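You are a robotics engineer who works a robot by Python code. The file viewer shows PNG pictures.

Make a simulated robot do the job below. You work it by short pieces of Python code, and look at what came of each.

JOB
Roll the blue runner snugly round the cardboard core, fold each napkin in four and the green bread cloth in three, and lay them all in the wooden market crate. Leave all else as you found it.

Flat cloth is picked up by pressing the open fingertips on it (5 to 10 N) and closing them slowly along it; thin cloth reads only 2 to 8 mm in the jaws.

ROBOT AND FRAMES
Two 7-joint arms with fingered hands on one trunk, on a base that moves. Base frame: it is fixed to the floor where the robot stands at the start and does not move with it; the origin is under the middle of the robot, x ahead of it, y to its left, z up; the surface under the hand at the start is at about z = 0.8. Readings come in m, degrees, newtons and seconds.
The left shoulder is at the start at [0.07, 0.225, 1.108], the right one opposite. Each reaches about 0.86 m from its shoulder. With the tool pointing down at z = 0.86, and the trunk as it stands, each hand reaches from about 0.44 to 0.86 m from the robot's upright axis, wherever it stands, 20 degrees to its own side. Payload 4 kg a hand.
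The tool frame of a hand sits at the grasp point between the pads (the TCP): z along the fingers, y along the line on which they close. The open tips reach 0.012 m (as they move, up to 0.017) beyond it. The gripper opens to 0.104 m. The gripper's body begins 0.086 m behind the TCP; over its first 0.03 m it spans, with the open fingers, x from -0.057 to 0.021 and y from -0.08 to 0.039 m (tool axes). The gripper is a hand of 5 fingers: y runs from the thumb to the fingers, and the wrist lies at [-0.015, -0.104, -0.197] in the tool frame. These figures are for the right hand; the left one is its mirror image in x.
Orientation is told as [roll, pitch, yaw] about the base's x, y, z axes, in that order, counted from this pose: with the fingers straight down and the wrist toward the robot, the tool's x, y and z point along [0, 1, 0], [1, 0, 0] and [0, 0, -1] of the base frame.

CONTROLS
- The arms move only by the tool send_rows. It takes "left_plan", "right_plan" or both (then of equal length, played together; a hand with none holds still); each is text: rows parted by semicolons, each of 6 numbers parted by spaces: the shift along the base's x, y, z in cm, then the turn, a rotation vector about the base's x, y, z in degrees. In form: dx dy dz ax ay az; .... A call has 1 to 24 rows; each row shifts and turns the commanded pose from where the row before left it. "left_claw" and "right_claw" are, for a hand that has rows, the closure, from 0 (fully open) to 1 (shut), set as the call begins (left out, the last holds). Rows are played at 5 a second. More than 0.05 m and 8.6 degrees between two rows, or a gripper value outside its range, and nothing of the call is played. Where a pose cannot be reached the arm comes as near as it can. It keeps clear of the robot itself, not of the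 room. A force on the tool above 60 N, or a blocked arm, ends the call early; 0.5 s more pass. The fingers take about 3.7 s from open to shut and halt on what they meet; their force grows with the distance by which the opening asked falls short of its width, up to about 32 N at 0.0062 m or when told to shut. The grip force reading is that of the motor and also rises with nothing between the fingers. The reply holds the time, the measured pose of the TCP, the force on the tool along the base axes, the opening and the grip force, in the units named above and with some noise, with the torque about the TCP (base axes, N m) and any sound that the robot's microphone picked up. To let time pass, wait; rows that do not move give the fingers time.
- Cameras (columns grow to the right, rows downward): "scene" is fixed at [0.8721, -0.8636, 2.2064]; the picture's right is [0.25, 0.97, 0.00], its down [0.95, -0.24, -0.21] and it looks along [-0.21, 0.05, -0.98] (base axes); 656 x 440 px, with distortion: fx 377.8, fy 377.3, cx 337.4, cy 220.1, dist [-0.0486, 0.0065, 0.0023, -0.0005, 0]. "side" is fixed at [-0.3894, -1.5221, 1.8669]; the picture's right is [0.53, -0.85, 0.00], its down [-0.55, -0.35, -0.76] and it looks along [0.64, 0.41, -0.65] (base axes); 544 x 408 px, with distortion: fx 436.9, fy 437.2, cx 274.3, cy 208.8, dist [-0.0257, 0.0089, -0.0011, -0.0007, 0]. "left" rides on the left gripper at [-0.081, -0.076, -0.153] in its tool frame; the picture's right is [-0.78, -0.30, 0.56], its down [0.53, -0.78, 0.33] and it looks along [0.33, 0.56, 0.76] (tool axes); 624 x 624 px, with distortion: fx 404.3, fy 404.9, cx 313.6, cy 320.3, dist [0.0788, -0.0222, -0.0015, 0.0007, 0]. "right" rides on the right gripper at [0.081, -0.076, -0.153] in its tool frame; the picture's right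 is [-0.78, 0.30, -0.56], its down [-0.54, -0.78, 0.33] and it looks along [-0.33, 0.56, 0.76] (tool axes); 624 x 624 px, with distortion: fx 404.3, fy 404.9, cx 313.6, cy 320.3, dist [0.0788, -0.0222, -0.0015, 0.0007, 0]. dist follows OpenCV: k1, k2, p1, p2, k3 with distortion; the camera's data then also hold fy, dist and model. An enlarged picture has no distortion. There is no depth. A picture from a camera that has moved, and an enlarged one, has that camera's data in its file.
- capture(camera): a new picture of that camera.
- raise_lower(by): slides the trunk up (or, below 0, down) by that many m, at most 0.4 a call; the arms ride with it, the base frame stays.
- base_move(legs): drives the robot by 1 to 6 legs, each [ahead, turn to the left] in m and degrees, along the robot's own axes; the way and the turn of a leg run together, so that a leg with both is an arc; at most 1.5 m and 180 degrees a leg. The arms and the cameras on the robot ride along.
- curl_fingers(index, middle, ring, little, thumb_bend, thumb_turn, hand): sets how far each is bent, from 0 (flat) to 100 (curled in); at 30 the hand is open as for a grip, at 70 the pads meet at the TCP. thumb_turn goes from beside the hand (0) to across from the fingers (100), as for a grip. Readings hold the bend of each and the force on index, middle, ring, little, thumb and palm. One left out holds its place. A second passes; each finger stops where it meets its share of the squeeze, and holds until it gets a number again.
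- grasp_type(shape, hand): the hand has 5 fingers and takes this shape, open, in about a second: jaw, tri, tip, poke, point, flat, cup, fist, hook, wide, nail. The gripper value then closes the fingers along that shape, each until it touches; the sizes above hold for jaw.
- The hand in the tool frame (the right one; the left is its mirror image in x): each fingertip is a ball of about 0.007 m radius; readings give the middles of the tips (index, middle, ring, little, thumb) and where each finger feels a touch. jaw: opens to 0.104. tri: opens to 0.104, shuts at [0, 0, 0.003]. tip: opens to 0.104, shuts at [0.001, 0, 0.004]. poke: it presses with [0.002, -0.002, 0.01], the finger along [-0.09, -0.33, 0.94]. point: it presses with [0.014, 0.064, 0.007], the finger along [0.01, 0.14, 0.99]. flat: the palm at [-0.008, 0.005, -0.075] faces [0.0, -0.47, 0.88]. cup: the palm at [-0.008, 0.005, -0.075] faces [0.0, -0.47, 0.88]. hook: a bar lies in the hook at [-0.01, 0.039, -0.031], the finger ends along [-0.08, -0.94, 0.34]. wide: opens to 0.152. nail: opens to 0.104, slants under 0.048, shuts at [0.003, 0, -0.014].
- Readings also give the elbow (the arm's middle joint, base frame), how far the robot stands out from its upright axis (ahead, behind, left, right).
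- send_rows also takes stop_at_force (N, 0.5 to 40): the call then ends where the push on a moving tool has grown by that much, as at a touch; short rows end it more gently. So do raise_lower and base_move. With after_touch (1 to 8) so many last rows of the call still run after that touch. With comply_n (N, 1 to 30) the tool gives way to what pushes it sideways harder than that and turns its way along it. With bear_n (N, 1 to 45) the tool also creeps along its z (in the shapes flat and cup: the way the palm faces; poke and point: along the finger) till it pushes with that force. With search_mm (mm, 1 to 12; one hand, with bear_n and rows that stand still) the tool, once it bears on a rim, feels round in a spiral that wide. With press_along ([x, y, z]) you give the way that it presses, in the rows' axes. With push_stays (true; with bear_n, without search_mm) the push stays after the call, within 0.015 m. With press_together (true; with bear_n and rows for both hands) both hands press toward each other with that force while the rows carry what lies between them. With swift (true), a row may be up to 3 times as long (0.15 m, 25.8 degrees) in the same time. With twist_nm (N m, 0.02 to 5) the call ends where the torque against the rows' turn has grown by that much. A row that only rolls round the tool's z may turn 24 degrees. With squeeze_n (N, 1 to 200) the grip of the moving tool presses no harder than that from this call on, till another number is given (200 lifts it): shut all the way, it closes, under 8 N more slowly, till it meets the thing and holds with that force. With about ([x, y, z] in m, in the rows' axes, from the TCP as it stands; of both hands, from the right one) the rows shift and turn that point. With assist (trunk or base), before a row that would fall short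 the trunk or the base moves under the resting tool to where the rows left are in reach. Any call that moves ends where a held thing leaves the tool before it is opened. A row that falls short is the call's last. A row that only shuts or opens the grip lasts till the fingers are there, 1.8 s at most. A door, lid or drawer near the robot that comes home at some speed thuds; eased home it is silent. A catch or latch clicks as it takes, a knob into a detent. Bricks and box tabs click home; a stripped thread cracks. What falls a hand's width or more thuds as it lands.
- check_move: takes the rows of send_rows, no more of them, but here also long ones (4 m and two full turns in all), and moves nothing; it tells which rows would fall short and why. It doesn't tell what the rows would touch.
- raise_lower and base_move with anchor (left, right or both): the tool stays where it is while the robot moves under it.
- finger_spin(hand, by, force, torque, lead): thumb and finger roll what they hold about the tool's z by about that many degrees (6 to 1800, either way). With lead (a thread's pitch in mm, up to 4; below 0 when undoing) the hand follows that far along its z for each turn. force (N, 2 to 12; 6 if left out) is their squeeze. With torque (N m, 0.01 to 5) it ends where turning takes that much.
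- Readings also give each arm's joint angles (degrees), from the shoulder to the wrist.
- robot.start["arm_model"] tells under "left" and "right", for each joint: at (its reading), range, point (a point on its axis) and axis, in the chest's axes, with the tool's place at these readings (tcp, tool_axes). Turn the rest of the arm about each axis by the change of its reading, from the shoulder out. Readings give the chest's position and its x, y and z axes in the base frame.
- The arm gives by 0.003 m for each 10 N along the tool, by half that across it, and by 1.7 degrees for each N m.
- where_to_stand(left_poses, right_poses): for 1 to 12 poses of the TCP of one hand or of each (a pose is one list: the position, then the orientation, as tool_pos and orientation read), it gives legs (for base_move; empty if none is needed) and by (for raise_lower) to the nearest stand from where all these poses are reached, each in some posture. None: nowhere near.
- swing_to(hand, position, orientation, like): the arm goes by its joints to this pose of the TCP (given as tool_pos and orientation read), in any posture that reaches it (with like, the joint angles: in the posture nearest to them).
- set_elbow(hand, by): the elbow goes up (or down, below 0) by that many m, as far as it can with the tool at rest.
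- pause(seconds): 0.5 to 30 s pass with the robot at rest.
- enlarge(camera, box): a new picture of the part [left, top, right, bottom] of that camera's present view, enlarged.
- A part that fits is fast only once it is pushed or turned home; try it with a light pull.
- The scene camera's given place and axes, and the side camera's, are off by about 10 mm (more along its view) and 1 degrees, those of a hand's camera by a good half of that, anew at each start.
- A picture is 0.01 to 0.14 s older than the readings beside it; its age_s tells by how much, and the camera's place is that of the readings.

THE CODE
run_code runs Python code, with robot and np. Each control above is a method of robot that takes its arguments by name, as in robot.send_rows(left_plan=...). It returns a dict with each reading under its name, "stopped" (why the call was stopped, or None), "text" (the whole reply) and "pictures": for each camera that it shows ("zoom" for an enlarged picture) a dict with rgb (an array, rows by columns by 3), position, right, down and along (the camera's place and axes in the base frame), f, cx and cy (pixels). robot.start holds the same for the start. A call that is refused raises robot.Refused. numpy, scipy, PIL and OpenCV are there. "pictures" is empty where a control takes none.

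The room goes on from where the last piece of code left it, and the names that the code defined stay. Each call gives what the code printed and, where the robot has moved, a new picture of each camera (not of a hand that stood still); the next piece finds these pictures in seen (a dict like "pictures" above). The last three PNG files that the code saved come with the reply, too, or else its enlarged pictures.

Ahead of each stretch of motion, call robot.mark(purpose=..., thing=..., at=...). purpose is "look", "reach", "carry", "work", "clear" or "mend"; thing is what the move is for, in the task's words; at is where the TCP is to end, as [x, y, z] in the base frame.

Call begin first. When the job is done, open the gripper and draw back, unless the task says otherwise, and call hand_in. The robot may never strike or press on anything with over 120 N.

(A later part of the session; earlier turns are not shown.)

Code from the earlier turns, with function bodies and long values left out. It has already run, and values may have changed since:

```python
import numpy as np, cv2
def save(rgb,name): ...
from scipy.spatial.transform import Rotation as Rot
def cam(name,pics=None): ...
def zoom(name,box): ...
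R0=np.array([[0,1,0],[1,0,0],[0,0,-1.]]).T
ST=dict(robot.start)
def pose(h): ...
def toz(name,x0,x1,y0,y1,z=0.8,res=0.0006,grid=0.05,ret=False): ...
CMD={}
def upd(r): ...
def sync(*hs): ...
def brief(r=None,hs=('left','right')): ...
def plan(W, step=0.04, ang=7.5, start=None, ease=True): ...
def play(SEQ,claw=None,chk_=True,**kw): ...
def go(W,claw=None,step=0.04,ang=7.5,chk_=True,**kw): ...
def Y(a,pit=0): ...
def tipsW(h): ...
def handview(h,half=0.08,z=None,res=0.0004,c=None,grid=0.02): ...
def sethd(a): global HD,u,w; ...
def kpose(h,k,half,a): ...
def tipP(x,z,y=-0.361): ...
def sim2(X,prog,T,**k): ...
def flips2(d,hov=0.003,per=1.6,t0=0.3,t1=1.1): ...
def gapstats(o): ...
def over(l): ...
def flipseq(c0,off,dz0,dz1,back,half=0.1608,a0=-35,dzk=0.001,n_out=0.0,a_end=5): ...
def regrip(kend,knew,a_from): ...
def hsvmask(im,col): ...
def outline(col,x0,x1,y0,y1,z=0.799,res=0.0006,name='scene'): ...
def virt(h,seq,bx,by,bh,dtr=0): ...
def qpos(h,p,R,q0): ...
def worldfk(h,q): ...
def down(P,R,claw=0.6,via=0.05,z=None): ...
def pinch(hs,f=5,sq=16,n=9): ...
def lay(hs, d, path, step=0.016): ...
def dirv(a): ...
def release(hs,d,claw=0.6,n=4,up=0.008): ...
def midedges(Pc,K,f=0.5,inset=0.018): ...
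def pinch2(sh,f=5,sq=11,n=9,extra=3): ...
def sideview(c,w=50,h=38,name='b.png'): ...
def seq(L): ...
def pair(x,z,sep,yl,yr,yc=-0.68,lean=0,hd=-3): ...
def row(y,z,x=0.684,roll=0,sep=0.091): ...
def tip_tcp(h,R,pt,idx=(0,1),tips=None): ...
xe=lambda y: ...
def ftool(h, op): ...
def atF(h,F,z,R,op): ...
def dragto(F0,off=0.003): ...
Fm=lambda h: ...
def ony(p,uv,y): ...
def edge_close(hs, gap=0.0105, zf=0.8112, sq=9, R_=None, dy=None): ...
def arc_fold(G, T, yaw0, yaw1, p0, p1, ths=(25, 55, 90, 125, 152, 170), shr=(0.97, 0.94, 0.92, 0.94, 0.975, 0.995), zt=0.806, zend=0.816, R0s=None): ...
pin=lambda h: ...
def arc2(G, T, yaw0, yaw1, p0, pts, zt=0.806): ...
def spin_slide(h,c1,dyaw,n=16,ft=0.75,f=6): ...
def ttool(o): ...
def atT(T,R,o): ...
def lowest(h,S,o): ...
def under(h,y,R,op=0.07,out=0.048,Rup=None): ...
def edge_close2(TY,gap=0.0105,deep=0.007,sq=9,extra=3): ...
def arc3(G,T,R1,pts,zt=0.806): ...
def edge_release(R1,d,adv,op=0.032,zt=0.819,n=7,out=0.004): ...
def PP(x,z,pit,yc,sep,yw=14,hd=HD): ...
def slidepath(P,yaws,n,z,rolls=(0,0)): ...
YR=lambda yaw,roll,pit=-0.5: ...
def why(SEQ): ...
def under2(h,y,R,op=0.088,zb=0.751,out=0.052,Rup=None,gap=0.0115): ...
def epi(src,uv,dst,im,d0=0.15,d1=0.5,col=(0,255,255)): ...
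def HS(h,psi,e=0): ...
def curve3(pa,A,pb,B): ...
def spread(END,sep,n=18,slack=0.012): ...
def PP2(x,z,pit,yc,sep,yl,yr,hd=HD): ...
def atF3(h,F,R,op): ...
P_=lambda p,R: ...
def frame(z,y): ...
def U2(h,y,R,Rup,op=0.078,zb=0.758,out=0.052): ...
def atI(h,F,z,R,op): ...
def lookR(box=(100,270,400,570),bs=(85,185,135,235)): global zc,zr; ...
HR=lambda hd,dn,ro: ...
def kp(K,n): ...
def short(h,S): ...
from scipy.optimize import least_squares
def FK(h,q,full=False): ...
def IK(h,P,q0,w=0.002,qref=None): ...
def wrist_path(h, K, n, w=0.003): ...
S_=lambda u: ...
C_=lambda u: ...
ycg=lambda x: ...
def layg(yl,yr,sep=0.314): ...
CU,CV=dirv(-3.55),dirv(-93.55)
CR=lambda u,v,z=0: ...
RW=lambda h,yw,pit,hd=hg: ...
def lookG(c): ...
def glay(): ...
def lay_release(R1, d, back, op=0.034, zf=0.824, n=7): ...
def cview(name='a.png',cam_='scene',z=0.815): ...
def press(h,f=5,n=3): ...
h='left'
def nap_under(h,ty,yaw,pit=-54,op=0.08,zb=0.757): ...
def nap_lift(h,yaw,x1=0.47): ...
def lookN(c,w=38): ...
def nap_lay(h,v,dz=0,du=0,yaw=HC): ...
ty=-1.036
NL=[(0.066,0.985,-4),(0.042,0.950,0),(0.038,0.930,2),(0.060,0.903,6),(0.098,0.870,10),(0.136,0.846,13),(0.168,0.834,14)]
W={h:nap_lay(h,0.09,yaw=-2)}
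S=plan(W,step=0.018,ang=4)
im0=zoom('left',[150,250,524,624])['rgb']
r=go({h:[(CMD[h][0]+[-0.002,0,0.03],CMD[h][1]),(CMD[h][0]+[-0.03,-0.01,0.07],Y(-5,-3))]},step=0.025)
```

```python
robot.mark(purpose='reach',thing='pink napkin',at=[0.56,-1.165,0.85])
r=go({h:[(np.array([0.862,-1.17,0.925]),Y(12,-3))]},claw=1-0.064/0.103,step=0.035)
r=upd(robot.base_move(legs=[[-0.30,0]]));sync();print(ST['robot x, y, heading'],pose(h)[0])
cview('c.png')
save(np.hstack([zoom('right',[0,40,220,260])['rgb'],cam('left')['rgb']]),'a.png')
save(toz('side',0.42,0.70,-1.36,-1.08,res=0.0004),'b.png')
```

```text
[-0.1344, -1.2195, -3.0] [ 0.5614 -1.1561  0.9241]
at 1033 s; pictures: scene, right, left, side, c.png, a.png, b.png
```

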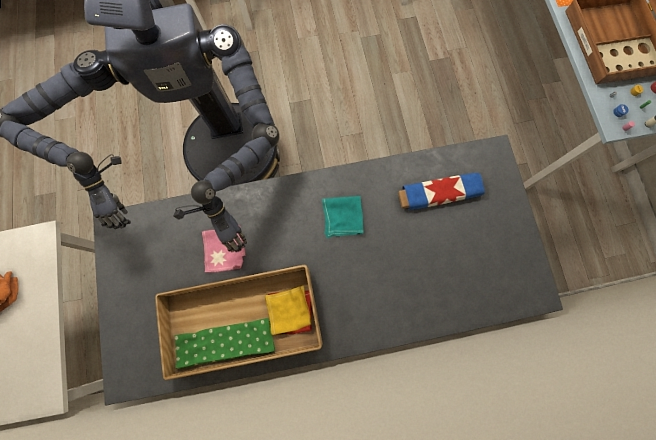

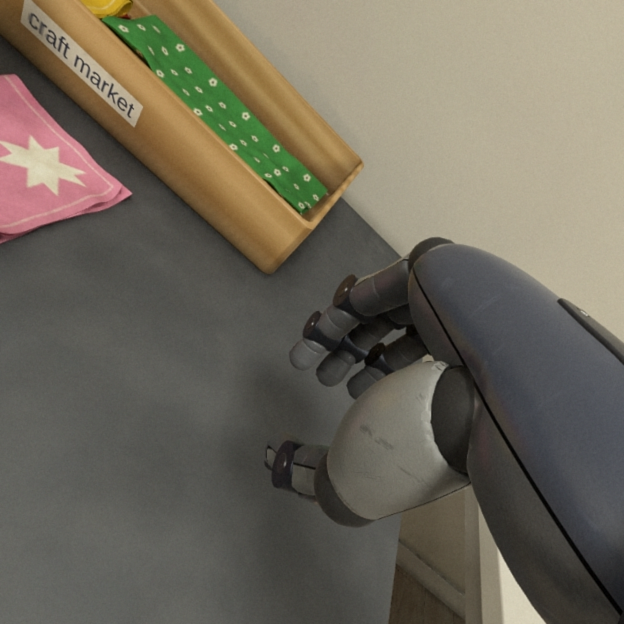

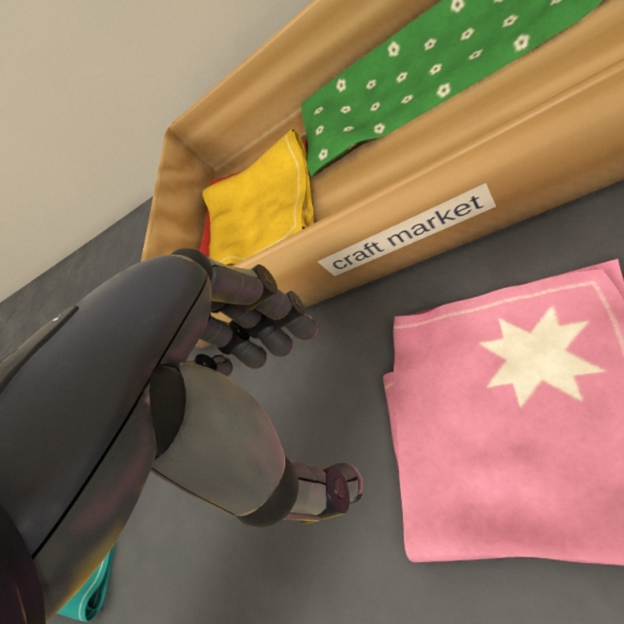

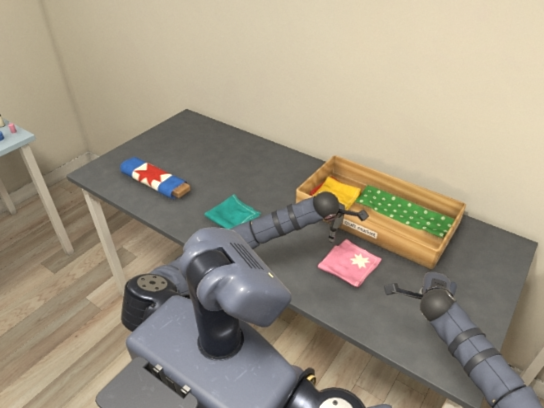

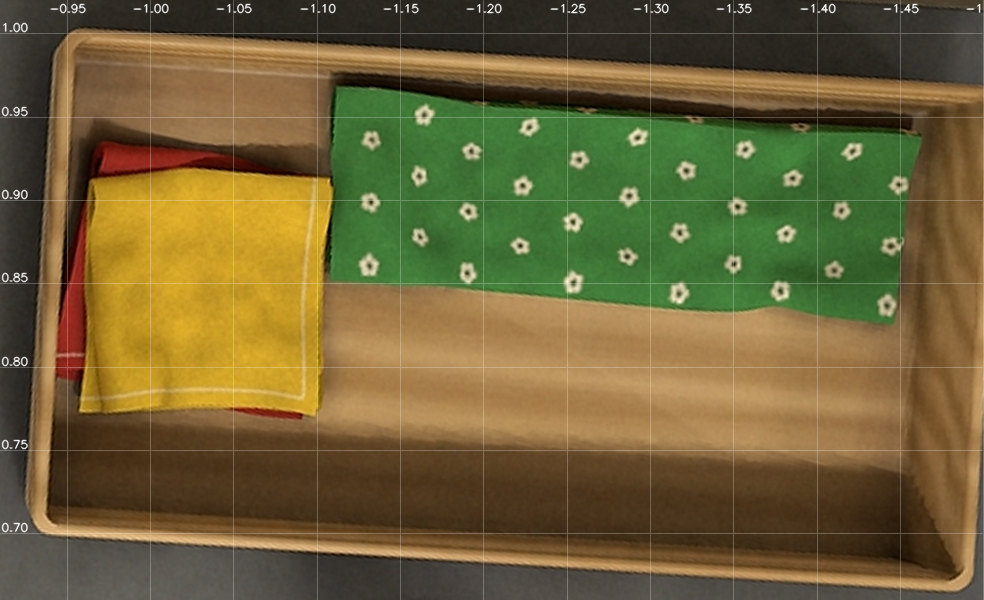

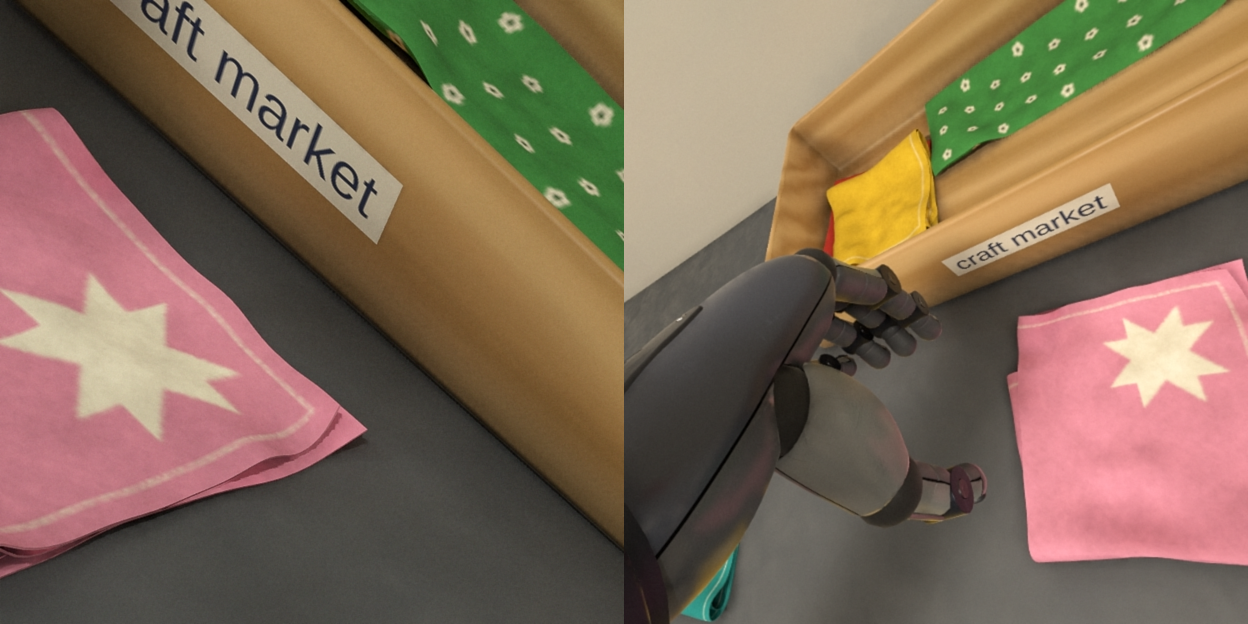

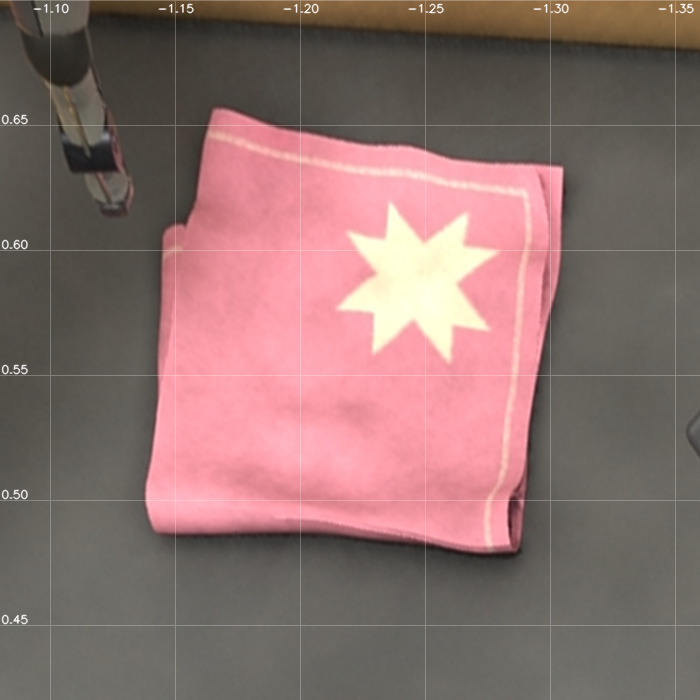

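```python
def it_pose(I,T,roll=4):
    # left hand: index tip centre at I, thumb tip centre at T
    I,T=np.array(I,float),np.array(T,float);D=np.linalg.norm(I-T);op=np.sqrt(D*D-0.006**2)-0.015
    it=np.array([-0.006,0.007+op/2,0.0042-0.0012*(op/0.1)**2]);tt=np.array([0,-0.008-op/2,0.0038-0.0016*(op/0.1)**2])
    f=lambda a:YR(a[0],roll,a[1])@(it-tt)-(I-T)
    a=least_squares(f,[20,0]).x;R=YR(a[0],roll,a[1]);return (I-R@it,R),op
save(handview('left',0.1,0.803,0.0003,np.array([0.56,-1.2,0.8])),'a.png')
I0=np.array([0.589,-1.1465,0.8085]);T0=np.array([0.523,-1.172,0.8122])
P0,op0=it_pose(I0,T0);print(op0,Rot.from_matrix(P0[1]@R0.T).as_euler('xyz',degrees=True))
robot.mark(purpose='work',thing='pink napkin',at=P0[0].tolist())
r=go({h:[(P0[0]+[0,0.003,0.03],P0[1]),(P0[0]+[0,0,0.0005],P0[1])]},claw=1-op0/0.103,step=0.022);brief(r,[h]);print(tipsW(h).round(4))
save(handview('left',0.1,0.803,0.0003,np.array([0.56,-1.2,0.8])),'b.png');save(toz('side',0.42,0.70,-1.36,-1.08,res=0.0004),'c.png')
```

```text
0.05559702543308738 [ 4.0031  2.2402 25.9475]
l pos [0.5539, -1.1563, 0.8156] ori [4.1, 2.2, 25.7] F [1.1, 0.5, 0.7] open 0.0554 grip 0.0 ff [0.0, 0.0, 0.1, 0.0, 0.0, 0.0]
   left joints allow a turn about the tool's z of : [110.0, -40.0]
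[[ 0.5881 -1.1467  0.8107]
 [ 0.5809 -1.1312  0.8115]
 [ 0.5745 -1.1161  0.8158]
 [ 0.5698 -1.1017  0.8299]
 [ 0.5217 -1.1718  0.814 ]]
at 1035 s; pictures: scene, left, side, a.png, b.png, c.png
```

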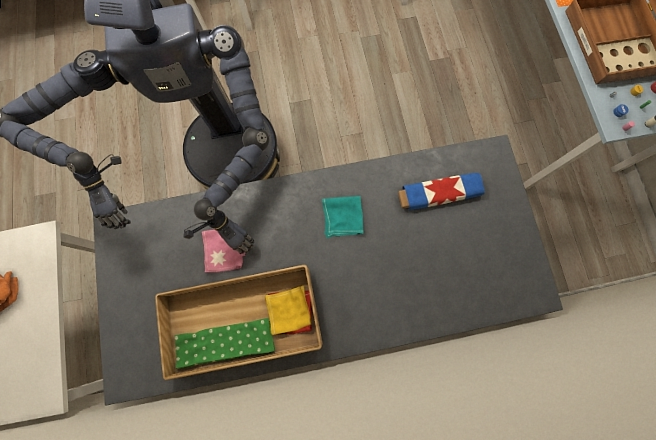

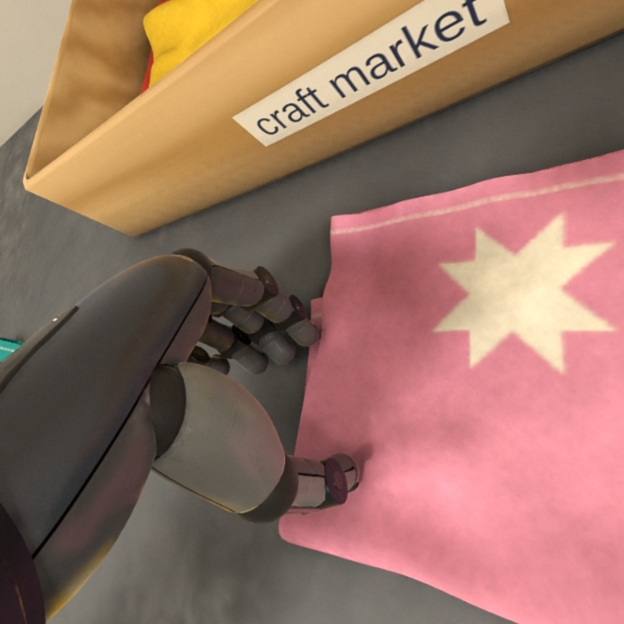

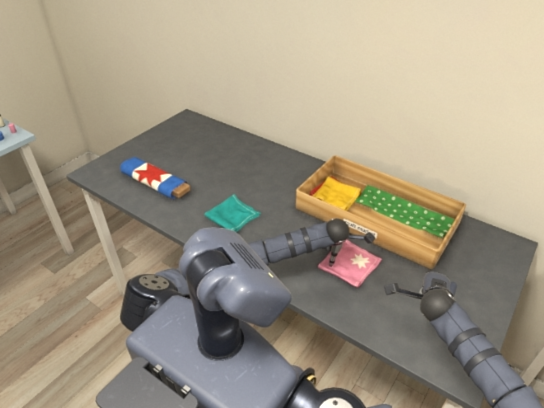

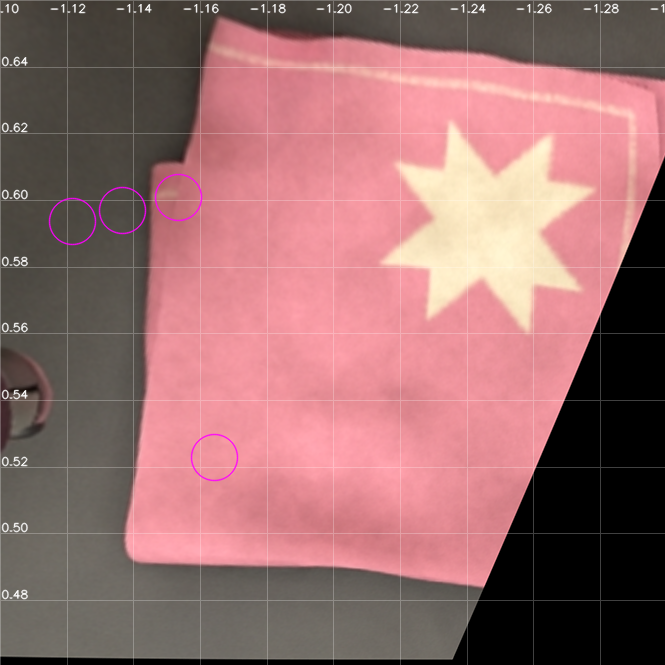

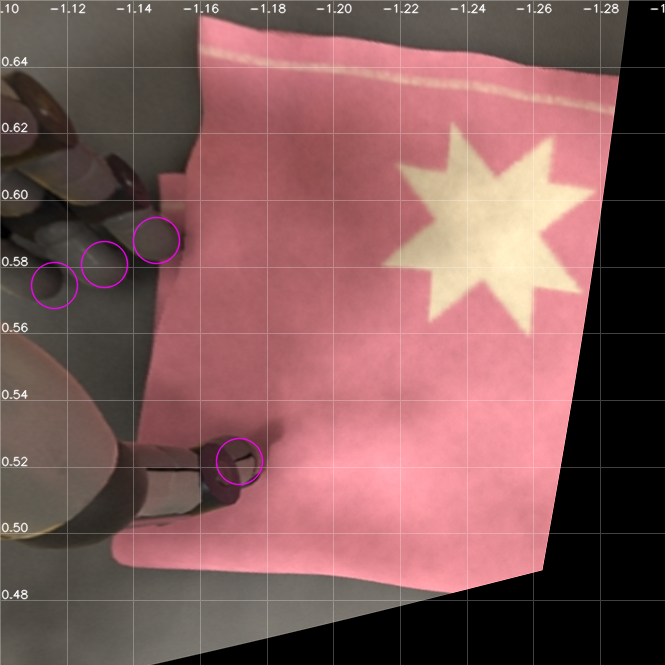

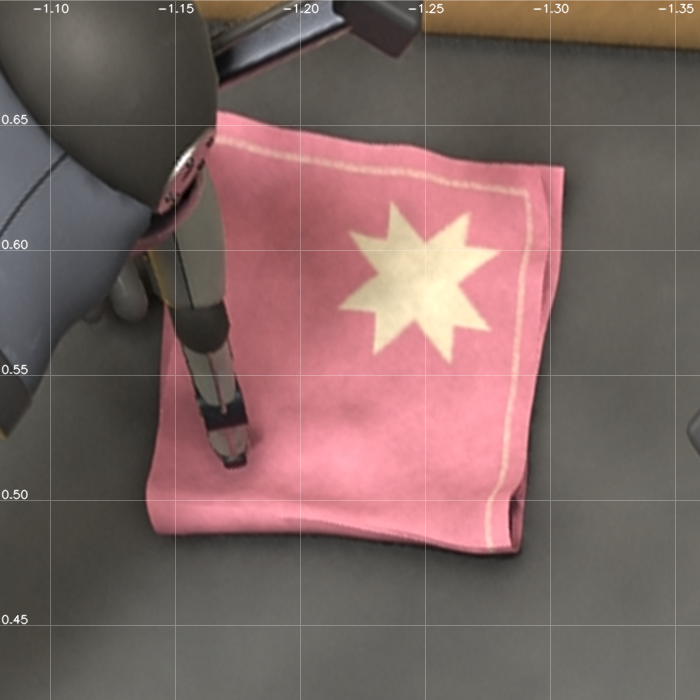

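```python
I0=np.array([0.593,-1.1512,0.8080]);T0=I0+[-0.066,-0.0255,0.0037]
P0,op0=it_pose(I0,T0)
r=go({h:[(P0[0]+[-0.003,0.003,0.006],P0[1]),(P0[0]+[0,0,0.004],P0[1]),(P0[0],P0[1])]},step=0.008)
r=press(h,2.5,2);brief(r,[h]);tp=tipsW(h);print(tp.round(4),ST.get('left_touch'))
I1,T1=tp[0].copy(),tp[4].copy();T1[2]=I1[2]+0.0035
S=[];n=7
for i in range(n):
    f=(i+1)/n;P,op1=it_pose(I1,T1+np.array([-0.034*f,0.002*f,0]));S.append(P)
print(op1)
r=play({h:S+[S[-1]]},claw=1-min(0.103,op1+0.004)/0.103,bear_n=2.5,chk_=False);sync(h);brief(r,[h]);print(tipsW(h).round(4))
save(handview('left',0.1,0.803,0.0003,np.array([0.55,-1.2,0.8])),'b.png');save(toz('side',0.42,0.70,-1.36,-1.08,res=0.0004),'c.png')
```

```text
l pos [0.5581, -1.1613, 0.8152] ori [4.0, 2.0, 25.8] F [0.7, 1.0, 2.0] open 0.0558 grip 0.0 ff [0.1, 0.1, 0.0, 0.0, 0.1, 0.0]
   left_mean force : [0.64, 1.09, 2.06]
   right_mean force : [1.16, -0.32, -0.48]
   left joints allow a turn about the tool's z of : [110.0, -40.0]
[[ 0.5923 -1.1516  0.8104]
 [ 0.5851 -1.1361  0.8112]
 [ 0.5787 -1.1211  0.8154]
 [ 0.5738 -1.1067  0.8296]
 [ 0.526  -1.1768  0.8134]] [None, None, None, None, [0.0049, -0.015, 0.0115]]
0.08791248009262378
l pos [0.5412, -1.1603, 0.8144] ori [4.2, 1.3, 16.5] F [1.2, 0.4, 1.2] open 0.0907 grip 1.9 ff [0.1, 0.0, 0.0, 0.0, 0.0, 0.1]
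   left joints allow a turn about the tool's z of : [110.0, -60.0]
[[ 0.5948 -1.1502  0.8093]
 [ 0.5858 -1.1356  0.8099]
 [ 0.5796 -1.1202  0.8161]
 [ 0.5768 -1.1071  0.8312]
 [ 0.4937 -1.1733  0.8115]]
at 1039 s; pictures: scene, left, side, b.png, c.png
```

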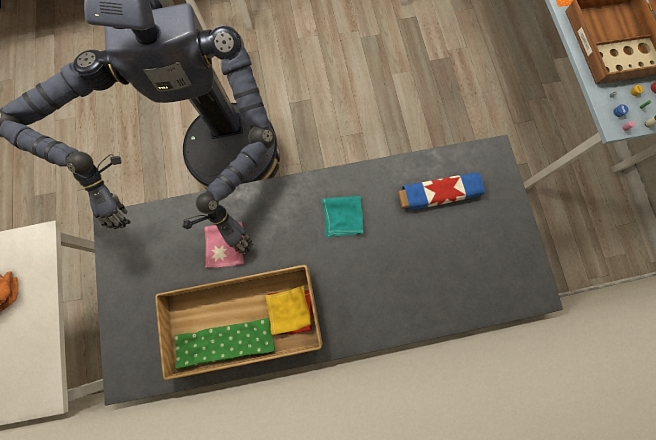

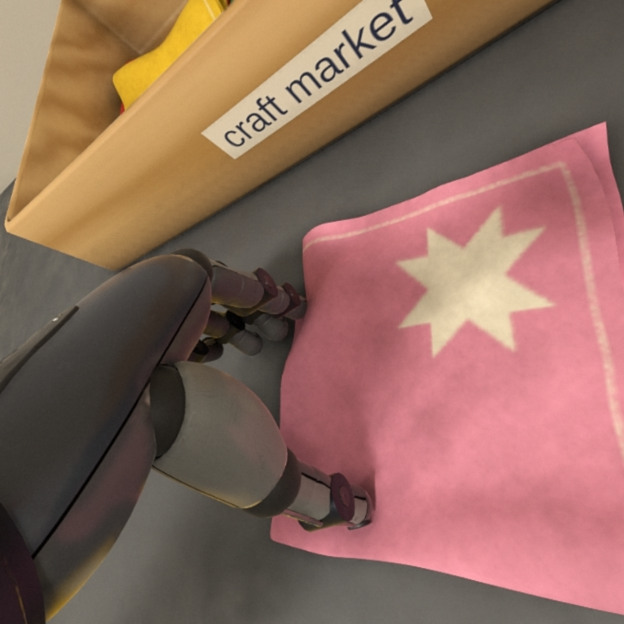

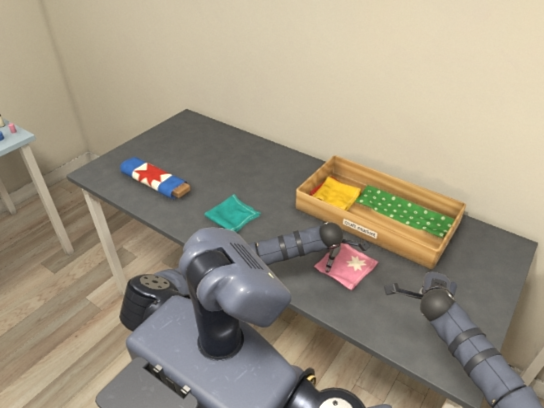

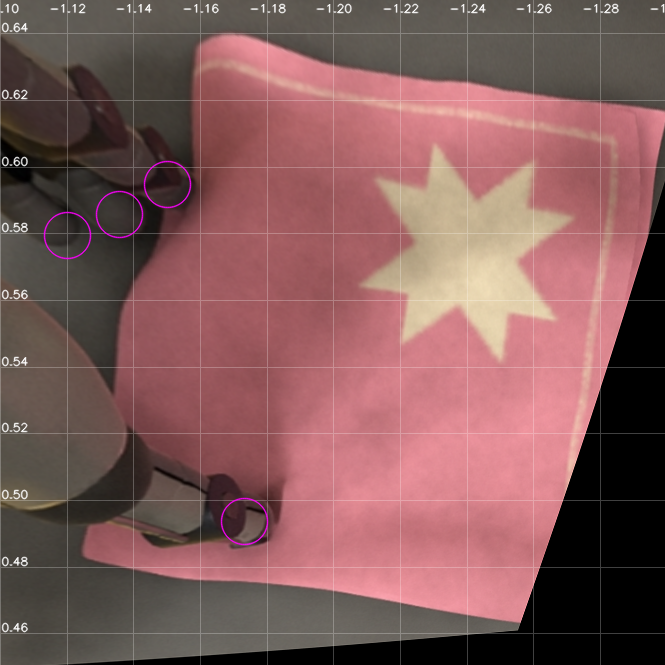

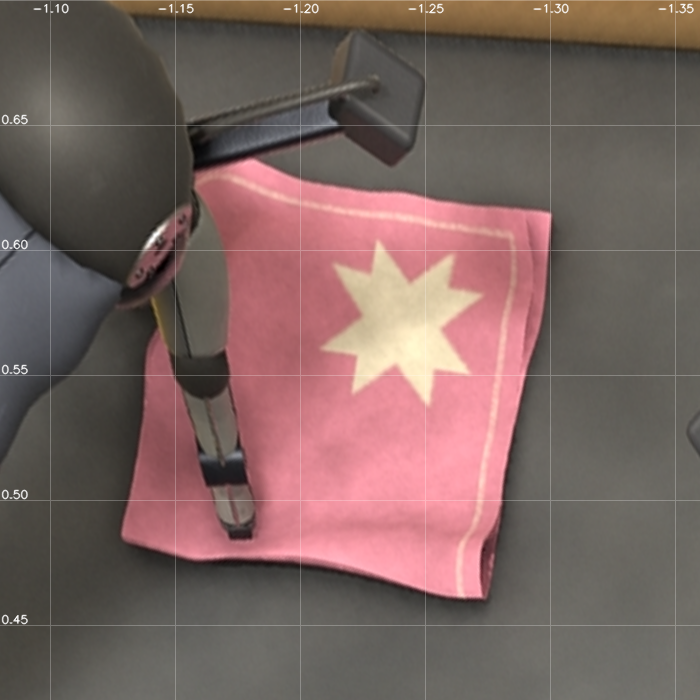

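```python
robot.mark(purpose='reach',thing='pink napkin',at=[0.545,-1.21,0.86])
p,R=CMD[h]
r=go({h:[(p+[0,0.002,0.018],R)]},step=0.01)
sync(h);r=go({h:[(np.array([0.53,-1.195,0.875]),Y(-6,-1))]},claw=1-0.06/0.103,step=0.02)
save(handview('left',0.1,0.803,0.0003,np.array([0.55,-1.2,0.8])),'b.png');save(toz('side',0.42,0.70,-1.36,-1.08,res=0.0004),'c.png');save(toz('scene',0.42,0.70,-1.36,-1.08,res=0.0004),'a.png')
```

```text
at 1041 s; pictures: scene, left, side, b.png, c.png, a.png
```

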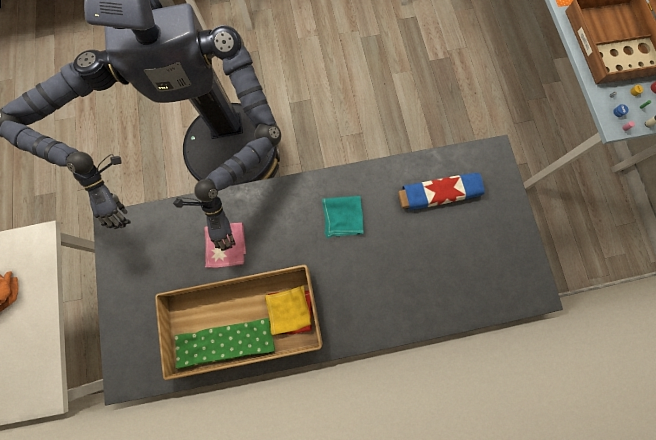

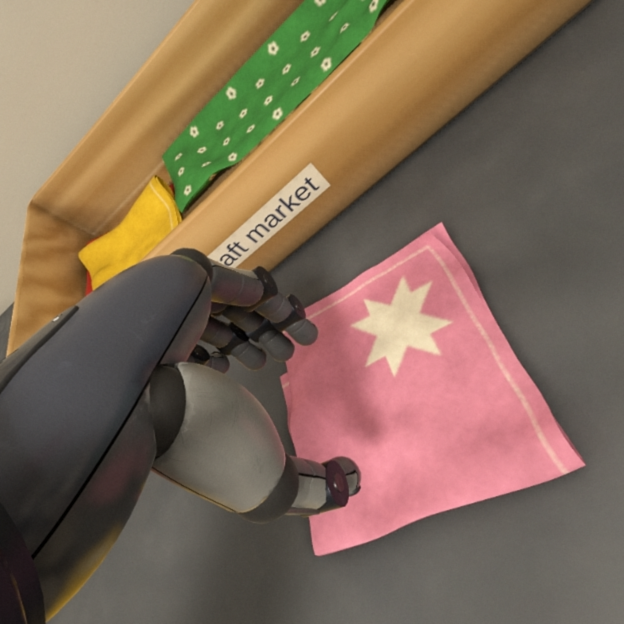

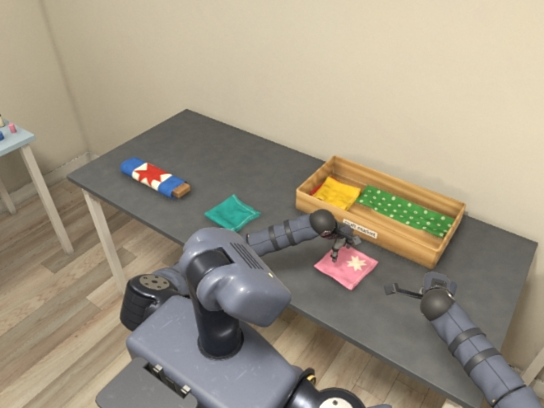

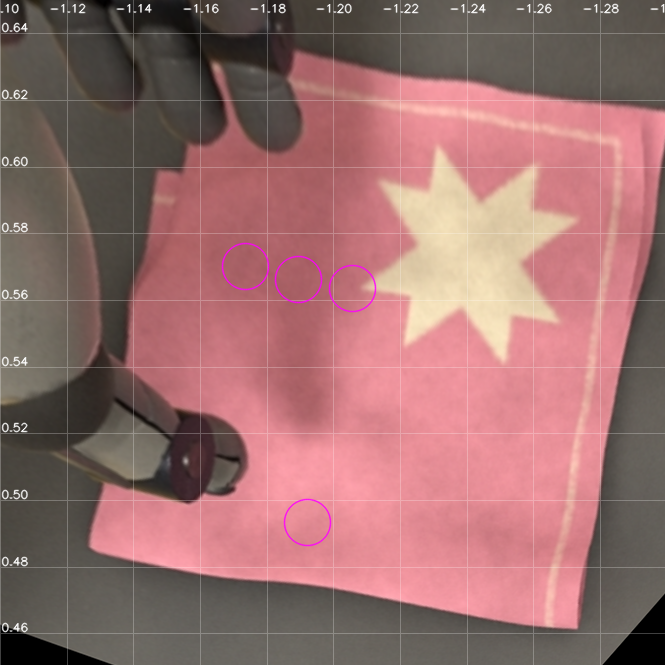

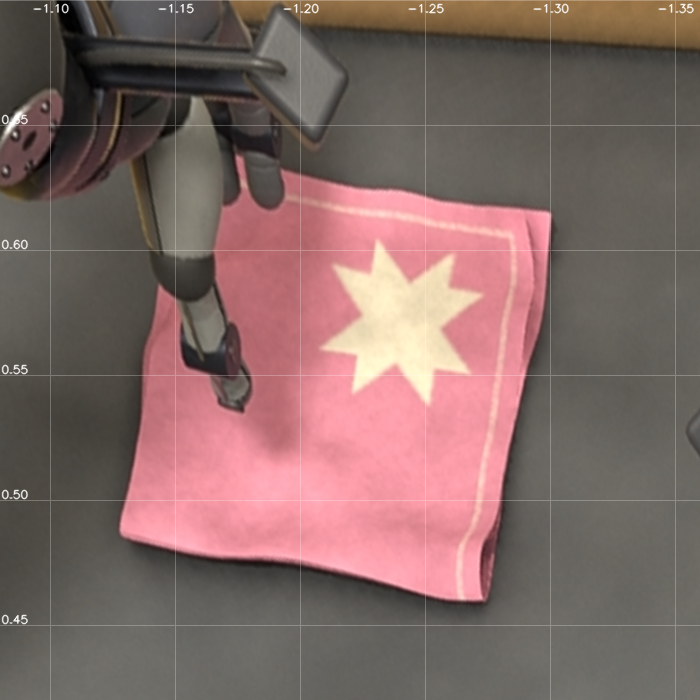

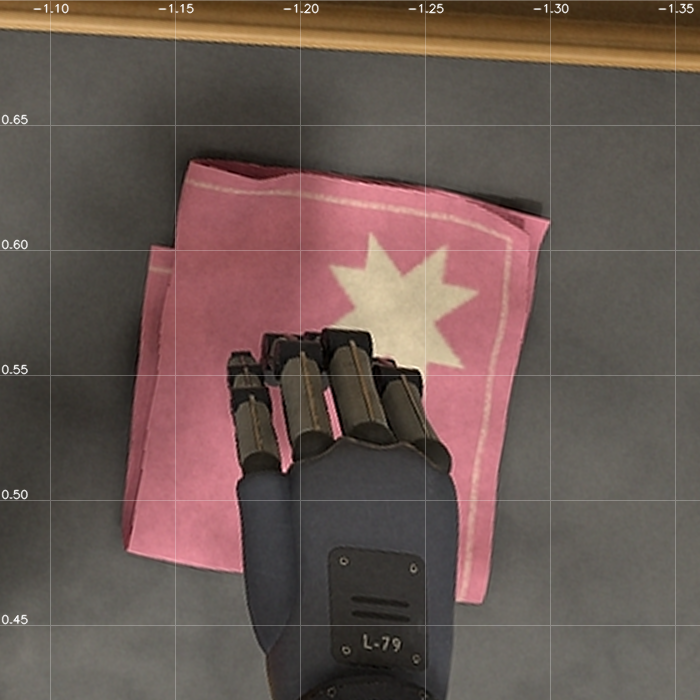

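```python
def fslide(h,F0,F1,y0,y1,thing,op=0.06,n=14,f=4.5):
    Ra=YR(y0,0,7)
    robot.mark(purpose='reach',thing=thing,at=list(F0)+[0.815])
    r=go({h:[atF(h,F0,0.842,Ra,op),atF(h,F0,0.8125,Ra,op)]},claw=1-op/0.103,step=0.022)
    r=press(h,f);z=(CMD[h][0]+CMD[h][1]@ftool(h,op))[2];S=[]
    for t in np.linspace(0,1,n+1)[1:]:
        a=t*t*(3-2*t)*0.6+t*0.4;S.append(atF(h,np.array(F0)+(np.array(F1)-F0)*a,z,YR(y0+(y1-y0)*a,0,7),op))
    robot.mark(purpose='work',thing=thing,at=S[-1][0].tolist())
    r=play({h:S},bear_n=f);sync(h);brief(r,[h]);print(tipsW(h).round(3));return r
r=fslide(h,np.array([0.514,-1.213]),np.array([0.343,-1.148]),-9,-5,'pink napkin')
save(toz('scene',0.25,0.55,-1.30,-0.98,res=0.0005),'a.png');save(handview('left',0.12,0.805,0.0004,np.array([0.37,-1.15,0.8])),'b.png')
```

```text
l pos [0.3063, -1.1469, 0.8183] ori [-0.2, 7.1, -4.8] F [2.0, 1.0, 1.0] open 0.0604 grip 0.1 ff [0.0, 0.0, 0.1, 0.1, 0.0, 0.0]
   left joints allow a turn about the tool's z of : [240.0, -90.0]
[[ 0.342 -1.156  0.81 ]
 [ 0.344 -1.139  0.81 ]
 [ 0.346 -1.123  0.814]
 [ 0.351 -1.109  0.825]
 [ 0.268 -1.145  0.819]]
at 1047 s; pictures: scene, left, side, a.png, b.png
```

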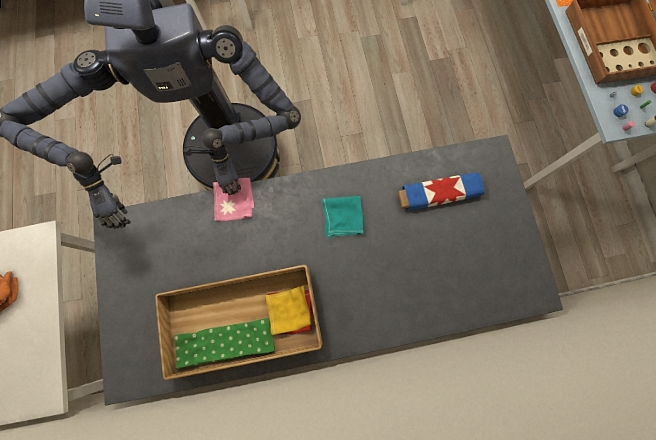

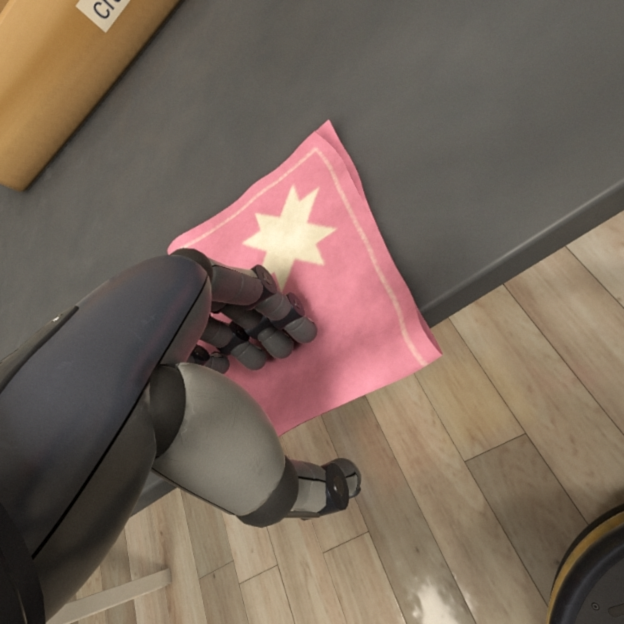

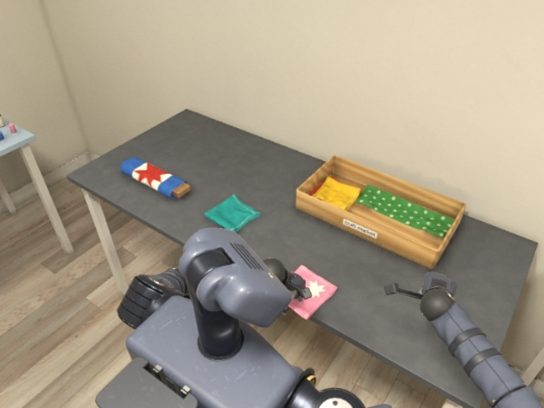

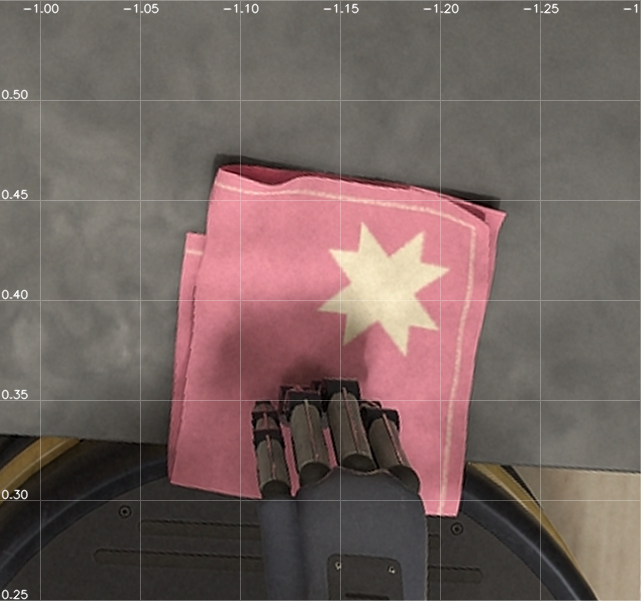

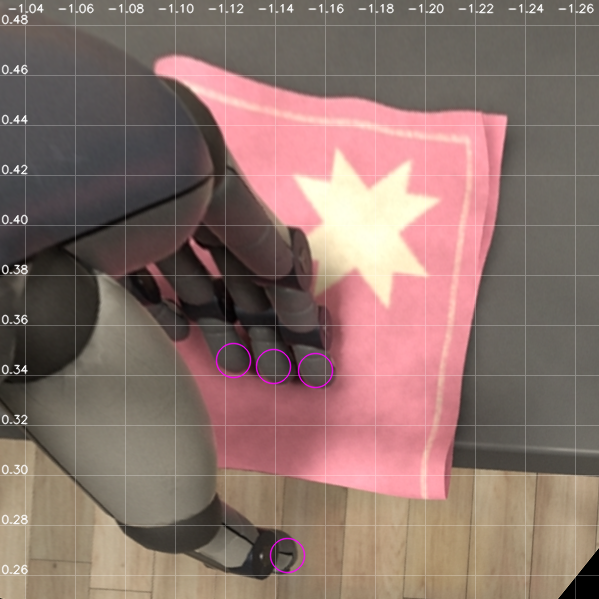

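```python
ty=-1.139;Wl=nap_under(h,ty,-11);Wl[0]=(Wl[0][0],Y(-6,2));S=plan({h:Wl},step=0.024,ang=6.5);print(why(S))
if why(S)=='ok':
    robot.mark(purpose='reach',thing='pink napkin',at=[0.318,ty,0.815])
    r=play(S,claw=1-0.08/0.103);brief(r,[h])
    im0=zoom('left',[200,260,520,580])['rgb']
    if not r['stopped']:
        r=edge_close2({h:ty},gap=0.0100,deep=0.001,sq=10,extra=3)
    save(np.hstack([im0,zoom('left',[200,260,520,580])['rgb']]),'b.png')
```

```text
ok
l pos [0.3376, -1.1438, 0.7962] ori [0.3, -53.9, -11.3] F [-0.5, -1.9, 1.9] open 0.0809 grip 0.0 ff [0.0, 0.0, 0.0, 0.1, 0.0, 0.0]
   left joints allow a turn about the tool's z of : [290.0, -120.0]
left open 0.0 grip 10.2 F [0.8, -3.1, 3.6] tips [[-0.0082, 0.0024, 0.0041], [0.011, 0.0017, 0.0053], [-0.0013, -0.0131, 0.0039]] [0.0, 0.0, 0.1, 0.0, 0.0, 0.1]
at 1053 s; pictures: scene, left, side, b.png
```

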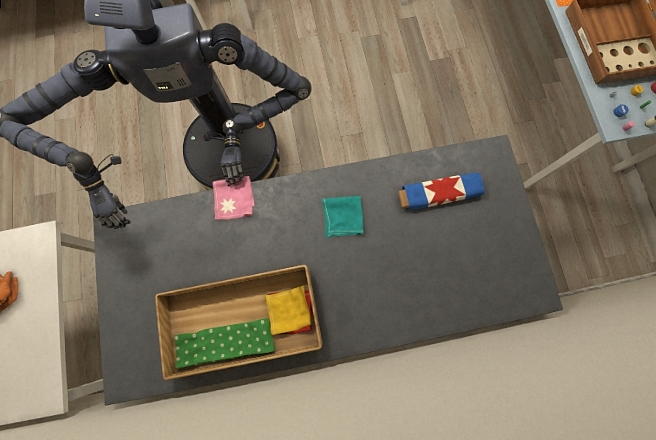

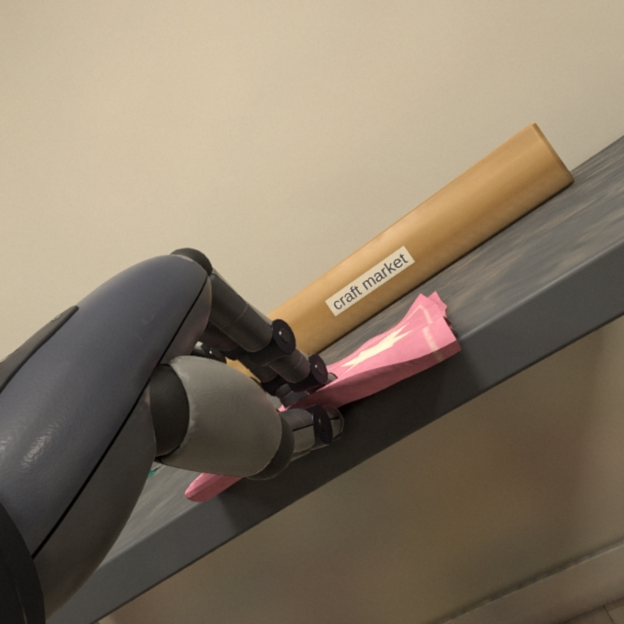

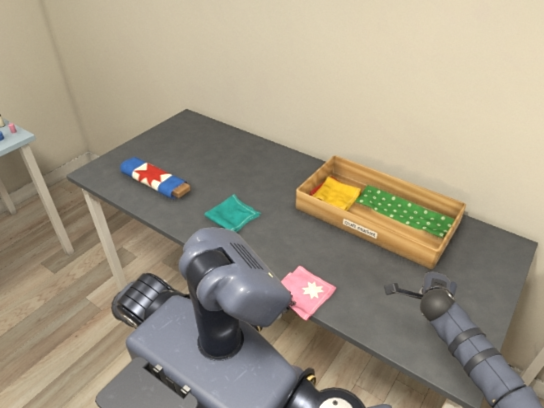

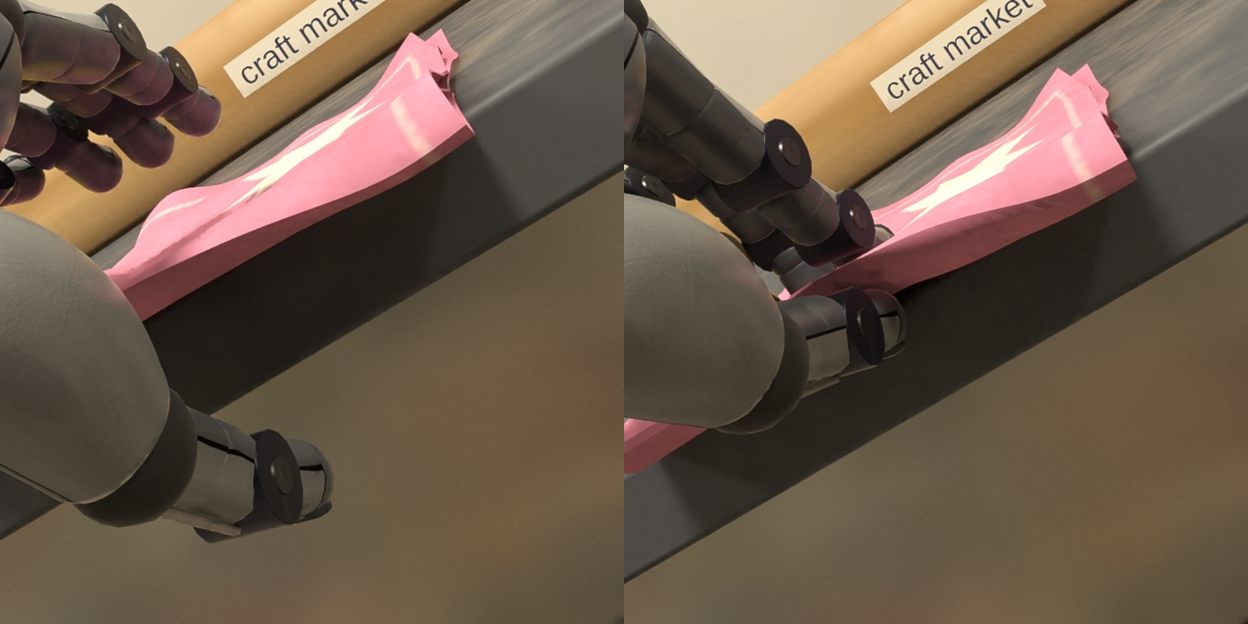

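```python
g=pin(h)
Wl=[P_(g+[-0.001,0,0.012],CMD[h][1]),P_(g+[0.014,0,0.05],Y(-11,-48)),P_(g+[0.07,0.004,0.13],Y(-9,-28)),P_([0.47,-1.07,1.06],Y(-5,-8))]
robot.mark(purpose='carry',thing='pink napkin',at=CR(0.176,0.09,0.842).tolist())
r=go({h:Wl},step=0.025);brief(r,[h]);lookN(pin(h)-[0,0,0.06])
if not r['stopped']:
    r=upd(robot.base_move(legs=[[0.305,0]]));sync();print(ST['robot x, y, heading'],pin(h))
```

```text
l pos [0.472, -1.0704, 1.0628] ori [0.0, -8.3, -5.2] F [0.4, 0.0, 0.6] open 0.0 grip 9.9 ff [0.0, 0.2, 0.1, 0.0, 0.0, 0.0]
   left joints allow a turn about the tool's z of : [150.0, -150.0]
[0.1829, -1.2329, -3.0] [ 0.7841 -1.0884  1.059 ]
at 1060 s; pictures: scene, right, left, side, a.png
```

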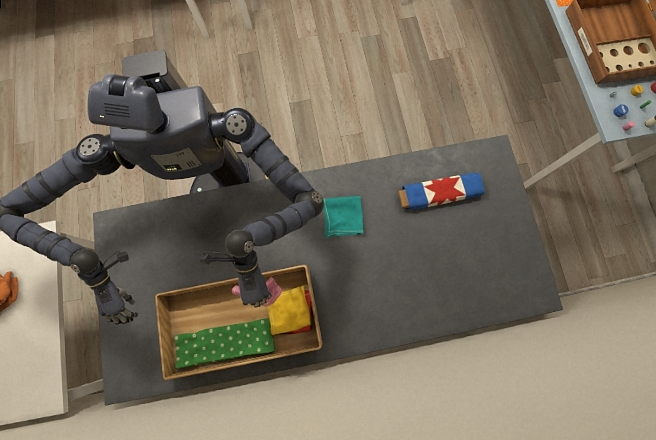

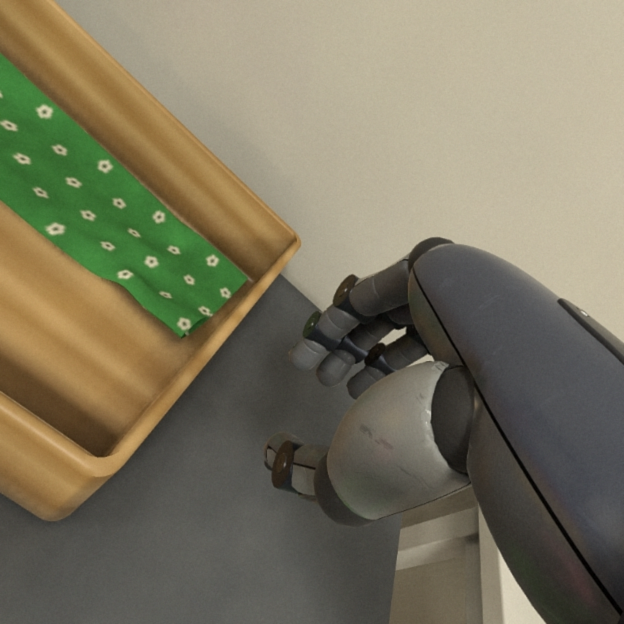

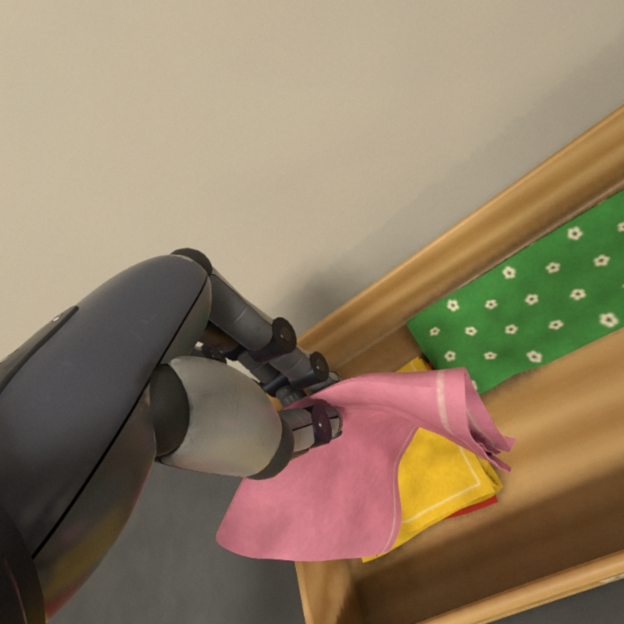

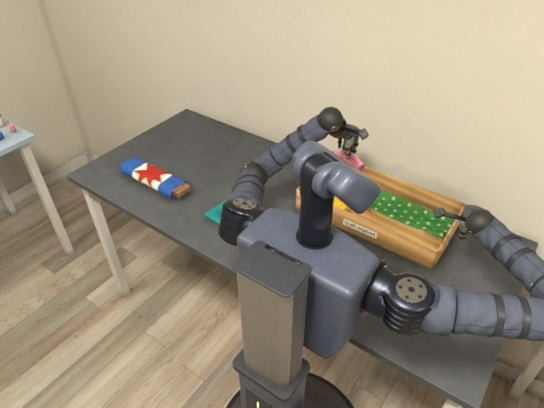

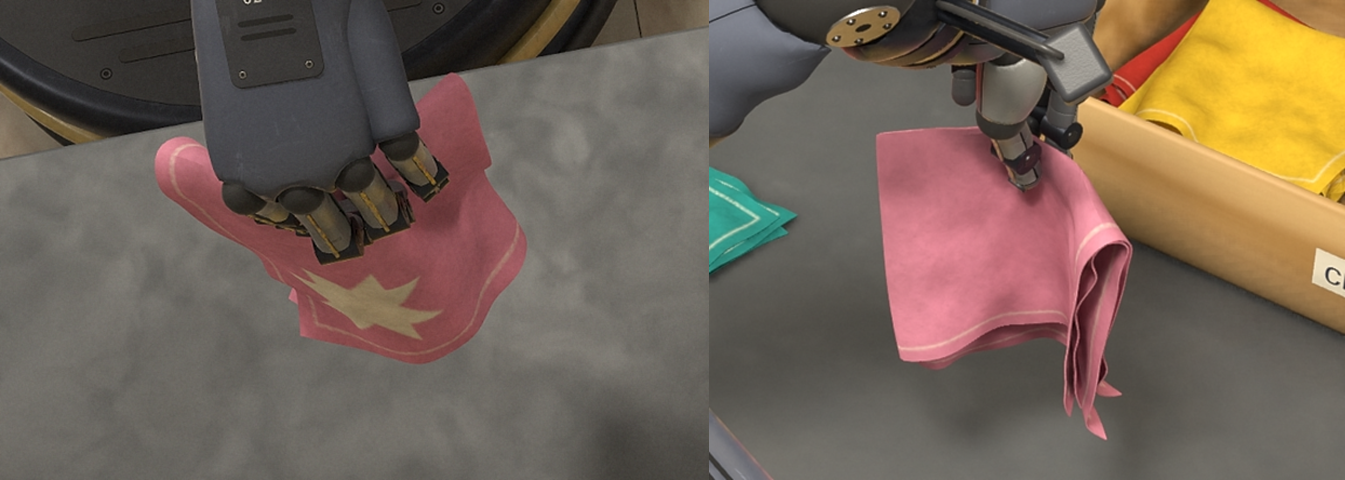

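```python
import inspect
print(NL)
brief()
```

```text
[(0.066, 0.985, -4), (0.042, 0.95, 0), (0.038, 0.93, 2), (0.06, 0.903, 6), (0.098, 0.87, 10), (0.136, 0.846, 13), (0.168, 0.834, 14)]
l pos [0.7855, -1.0885, 1.0632] ori [0.1, -7.8, -5.4] F [-0.6, -0.1, 0.4] open 0.0 grip 10.1 ff [0.0, 0.0, 0.1, 0.0, 0.1, 0.0]
r pos [0.717, -1.5031, 0.9707] ori [0.0, -15.1, 8.2] F [0.5, -0.4, -0.1] open 0.0287 grip 0.1 ff [0.1, 0.0, 0.0, 0.0, 0.0, 0.0]
at 1060 s; pictures: none, as the robot has not moved
```

```python
cview('a.png')
save(cam('side')['rgb'],'b.png')
save(cam('left')['rgb'],'c.png')
```

```text
at 1063 s; pictures: a.png, b.png, c.png
```

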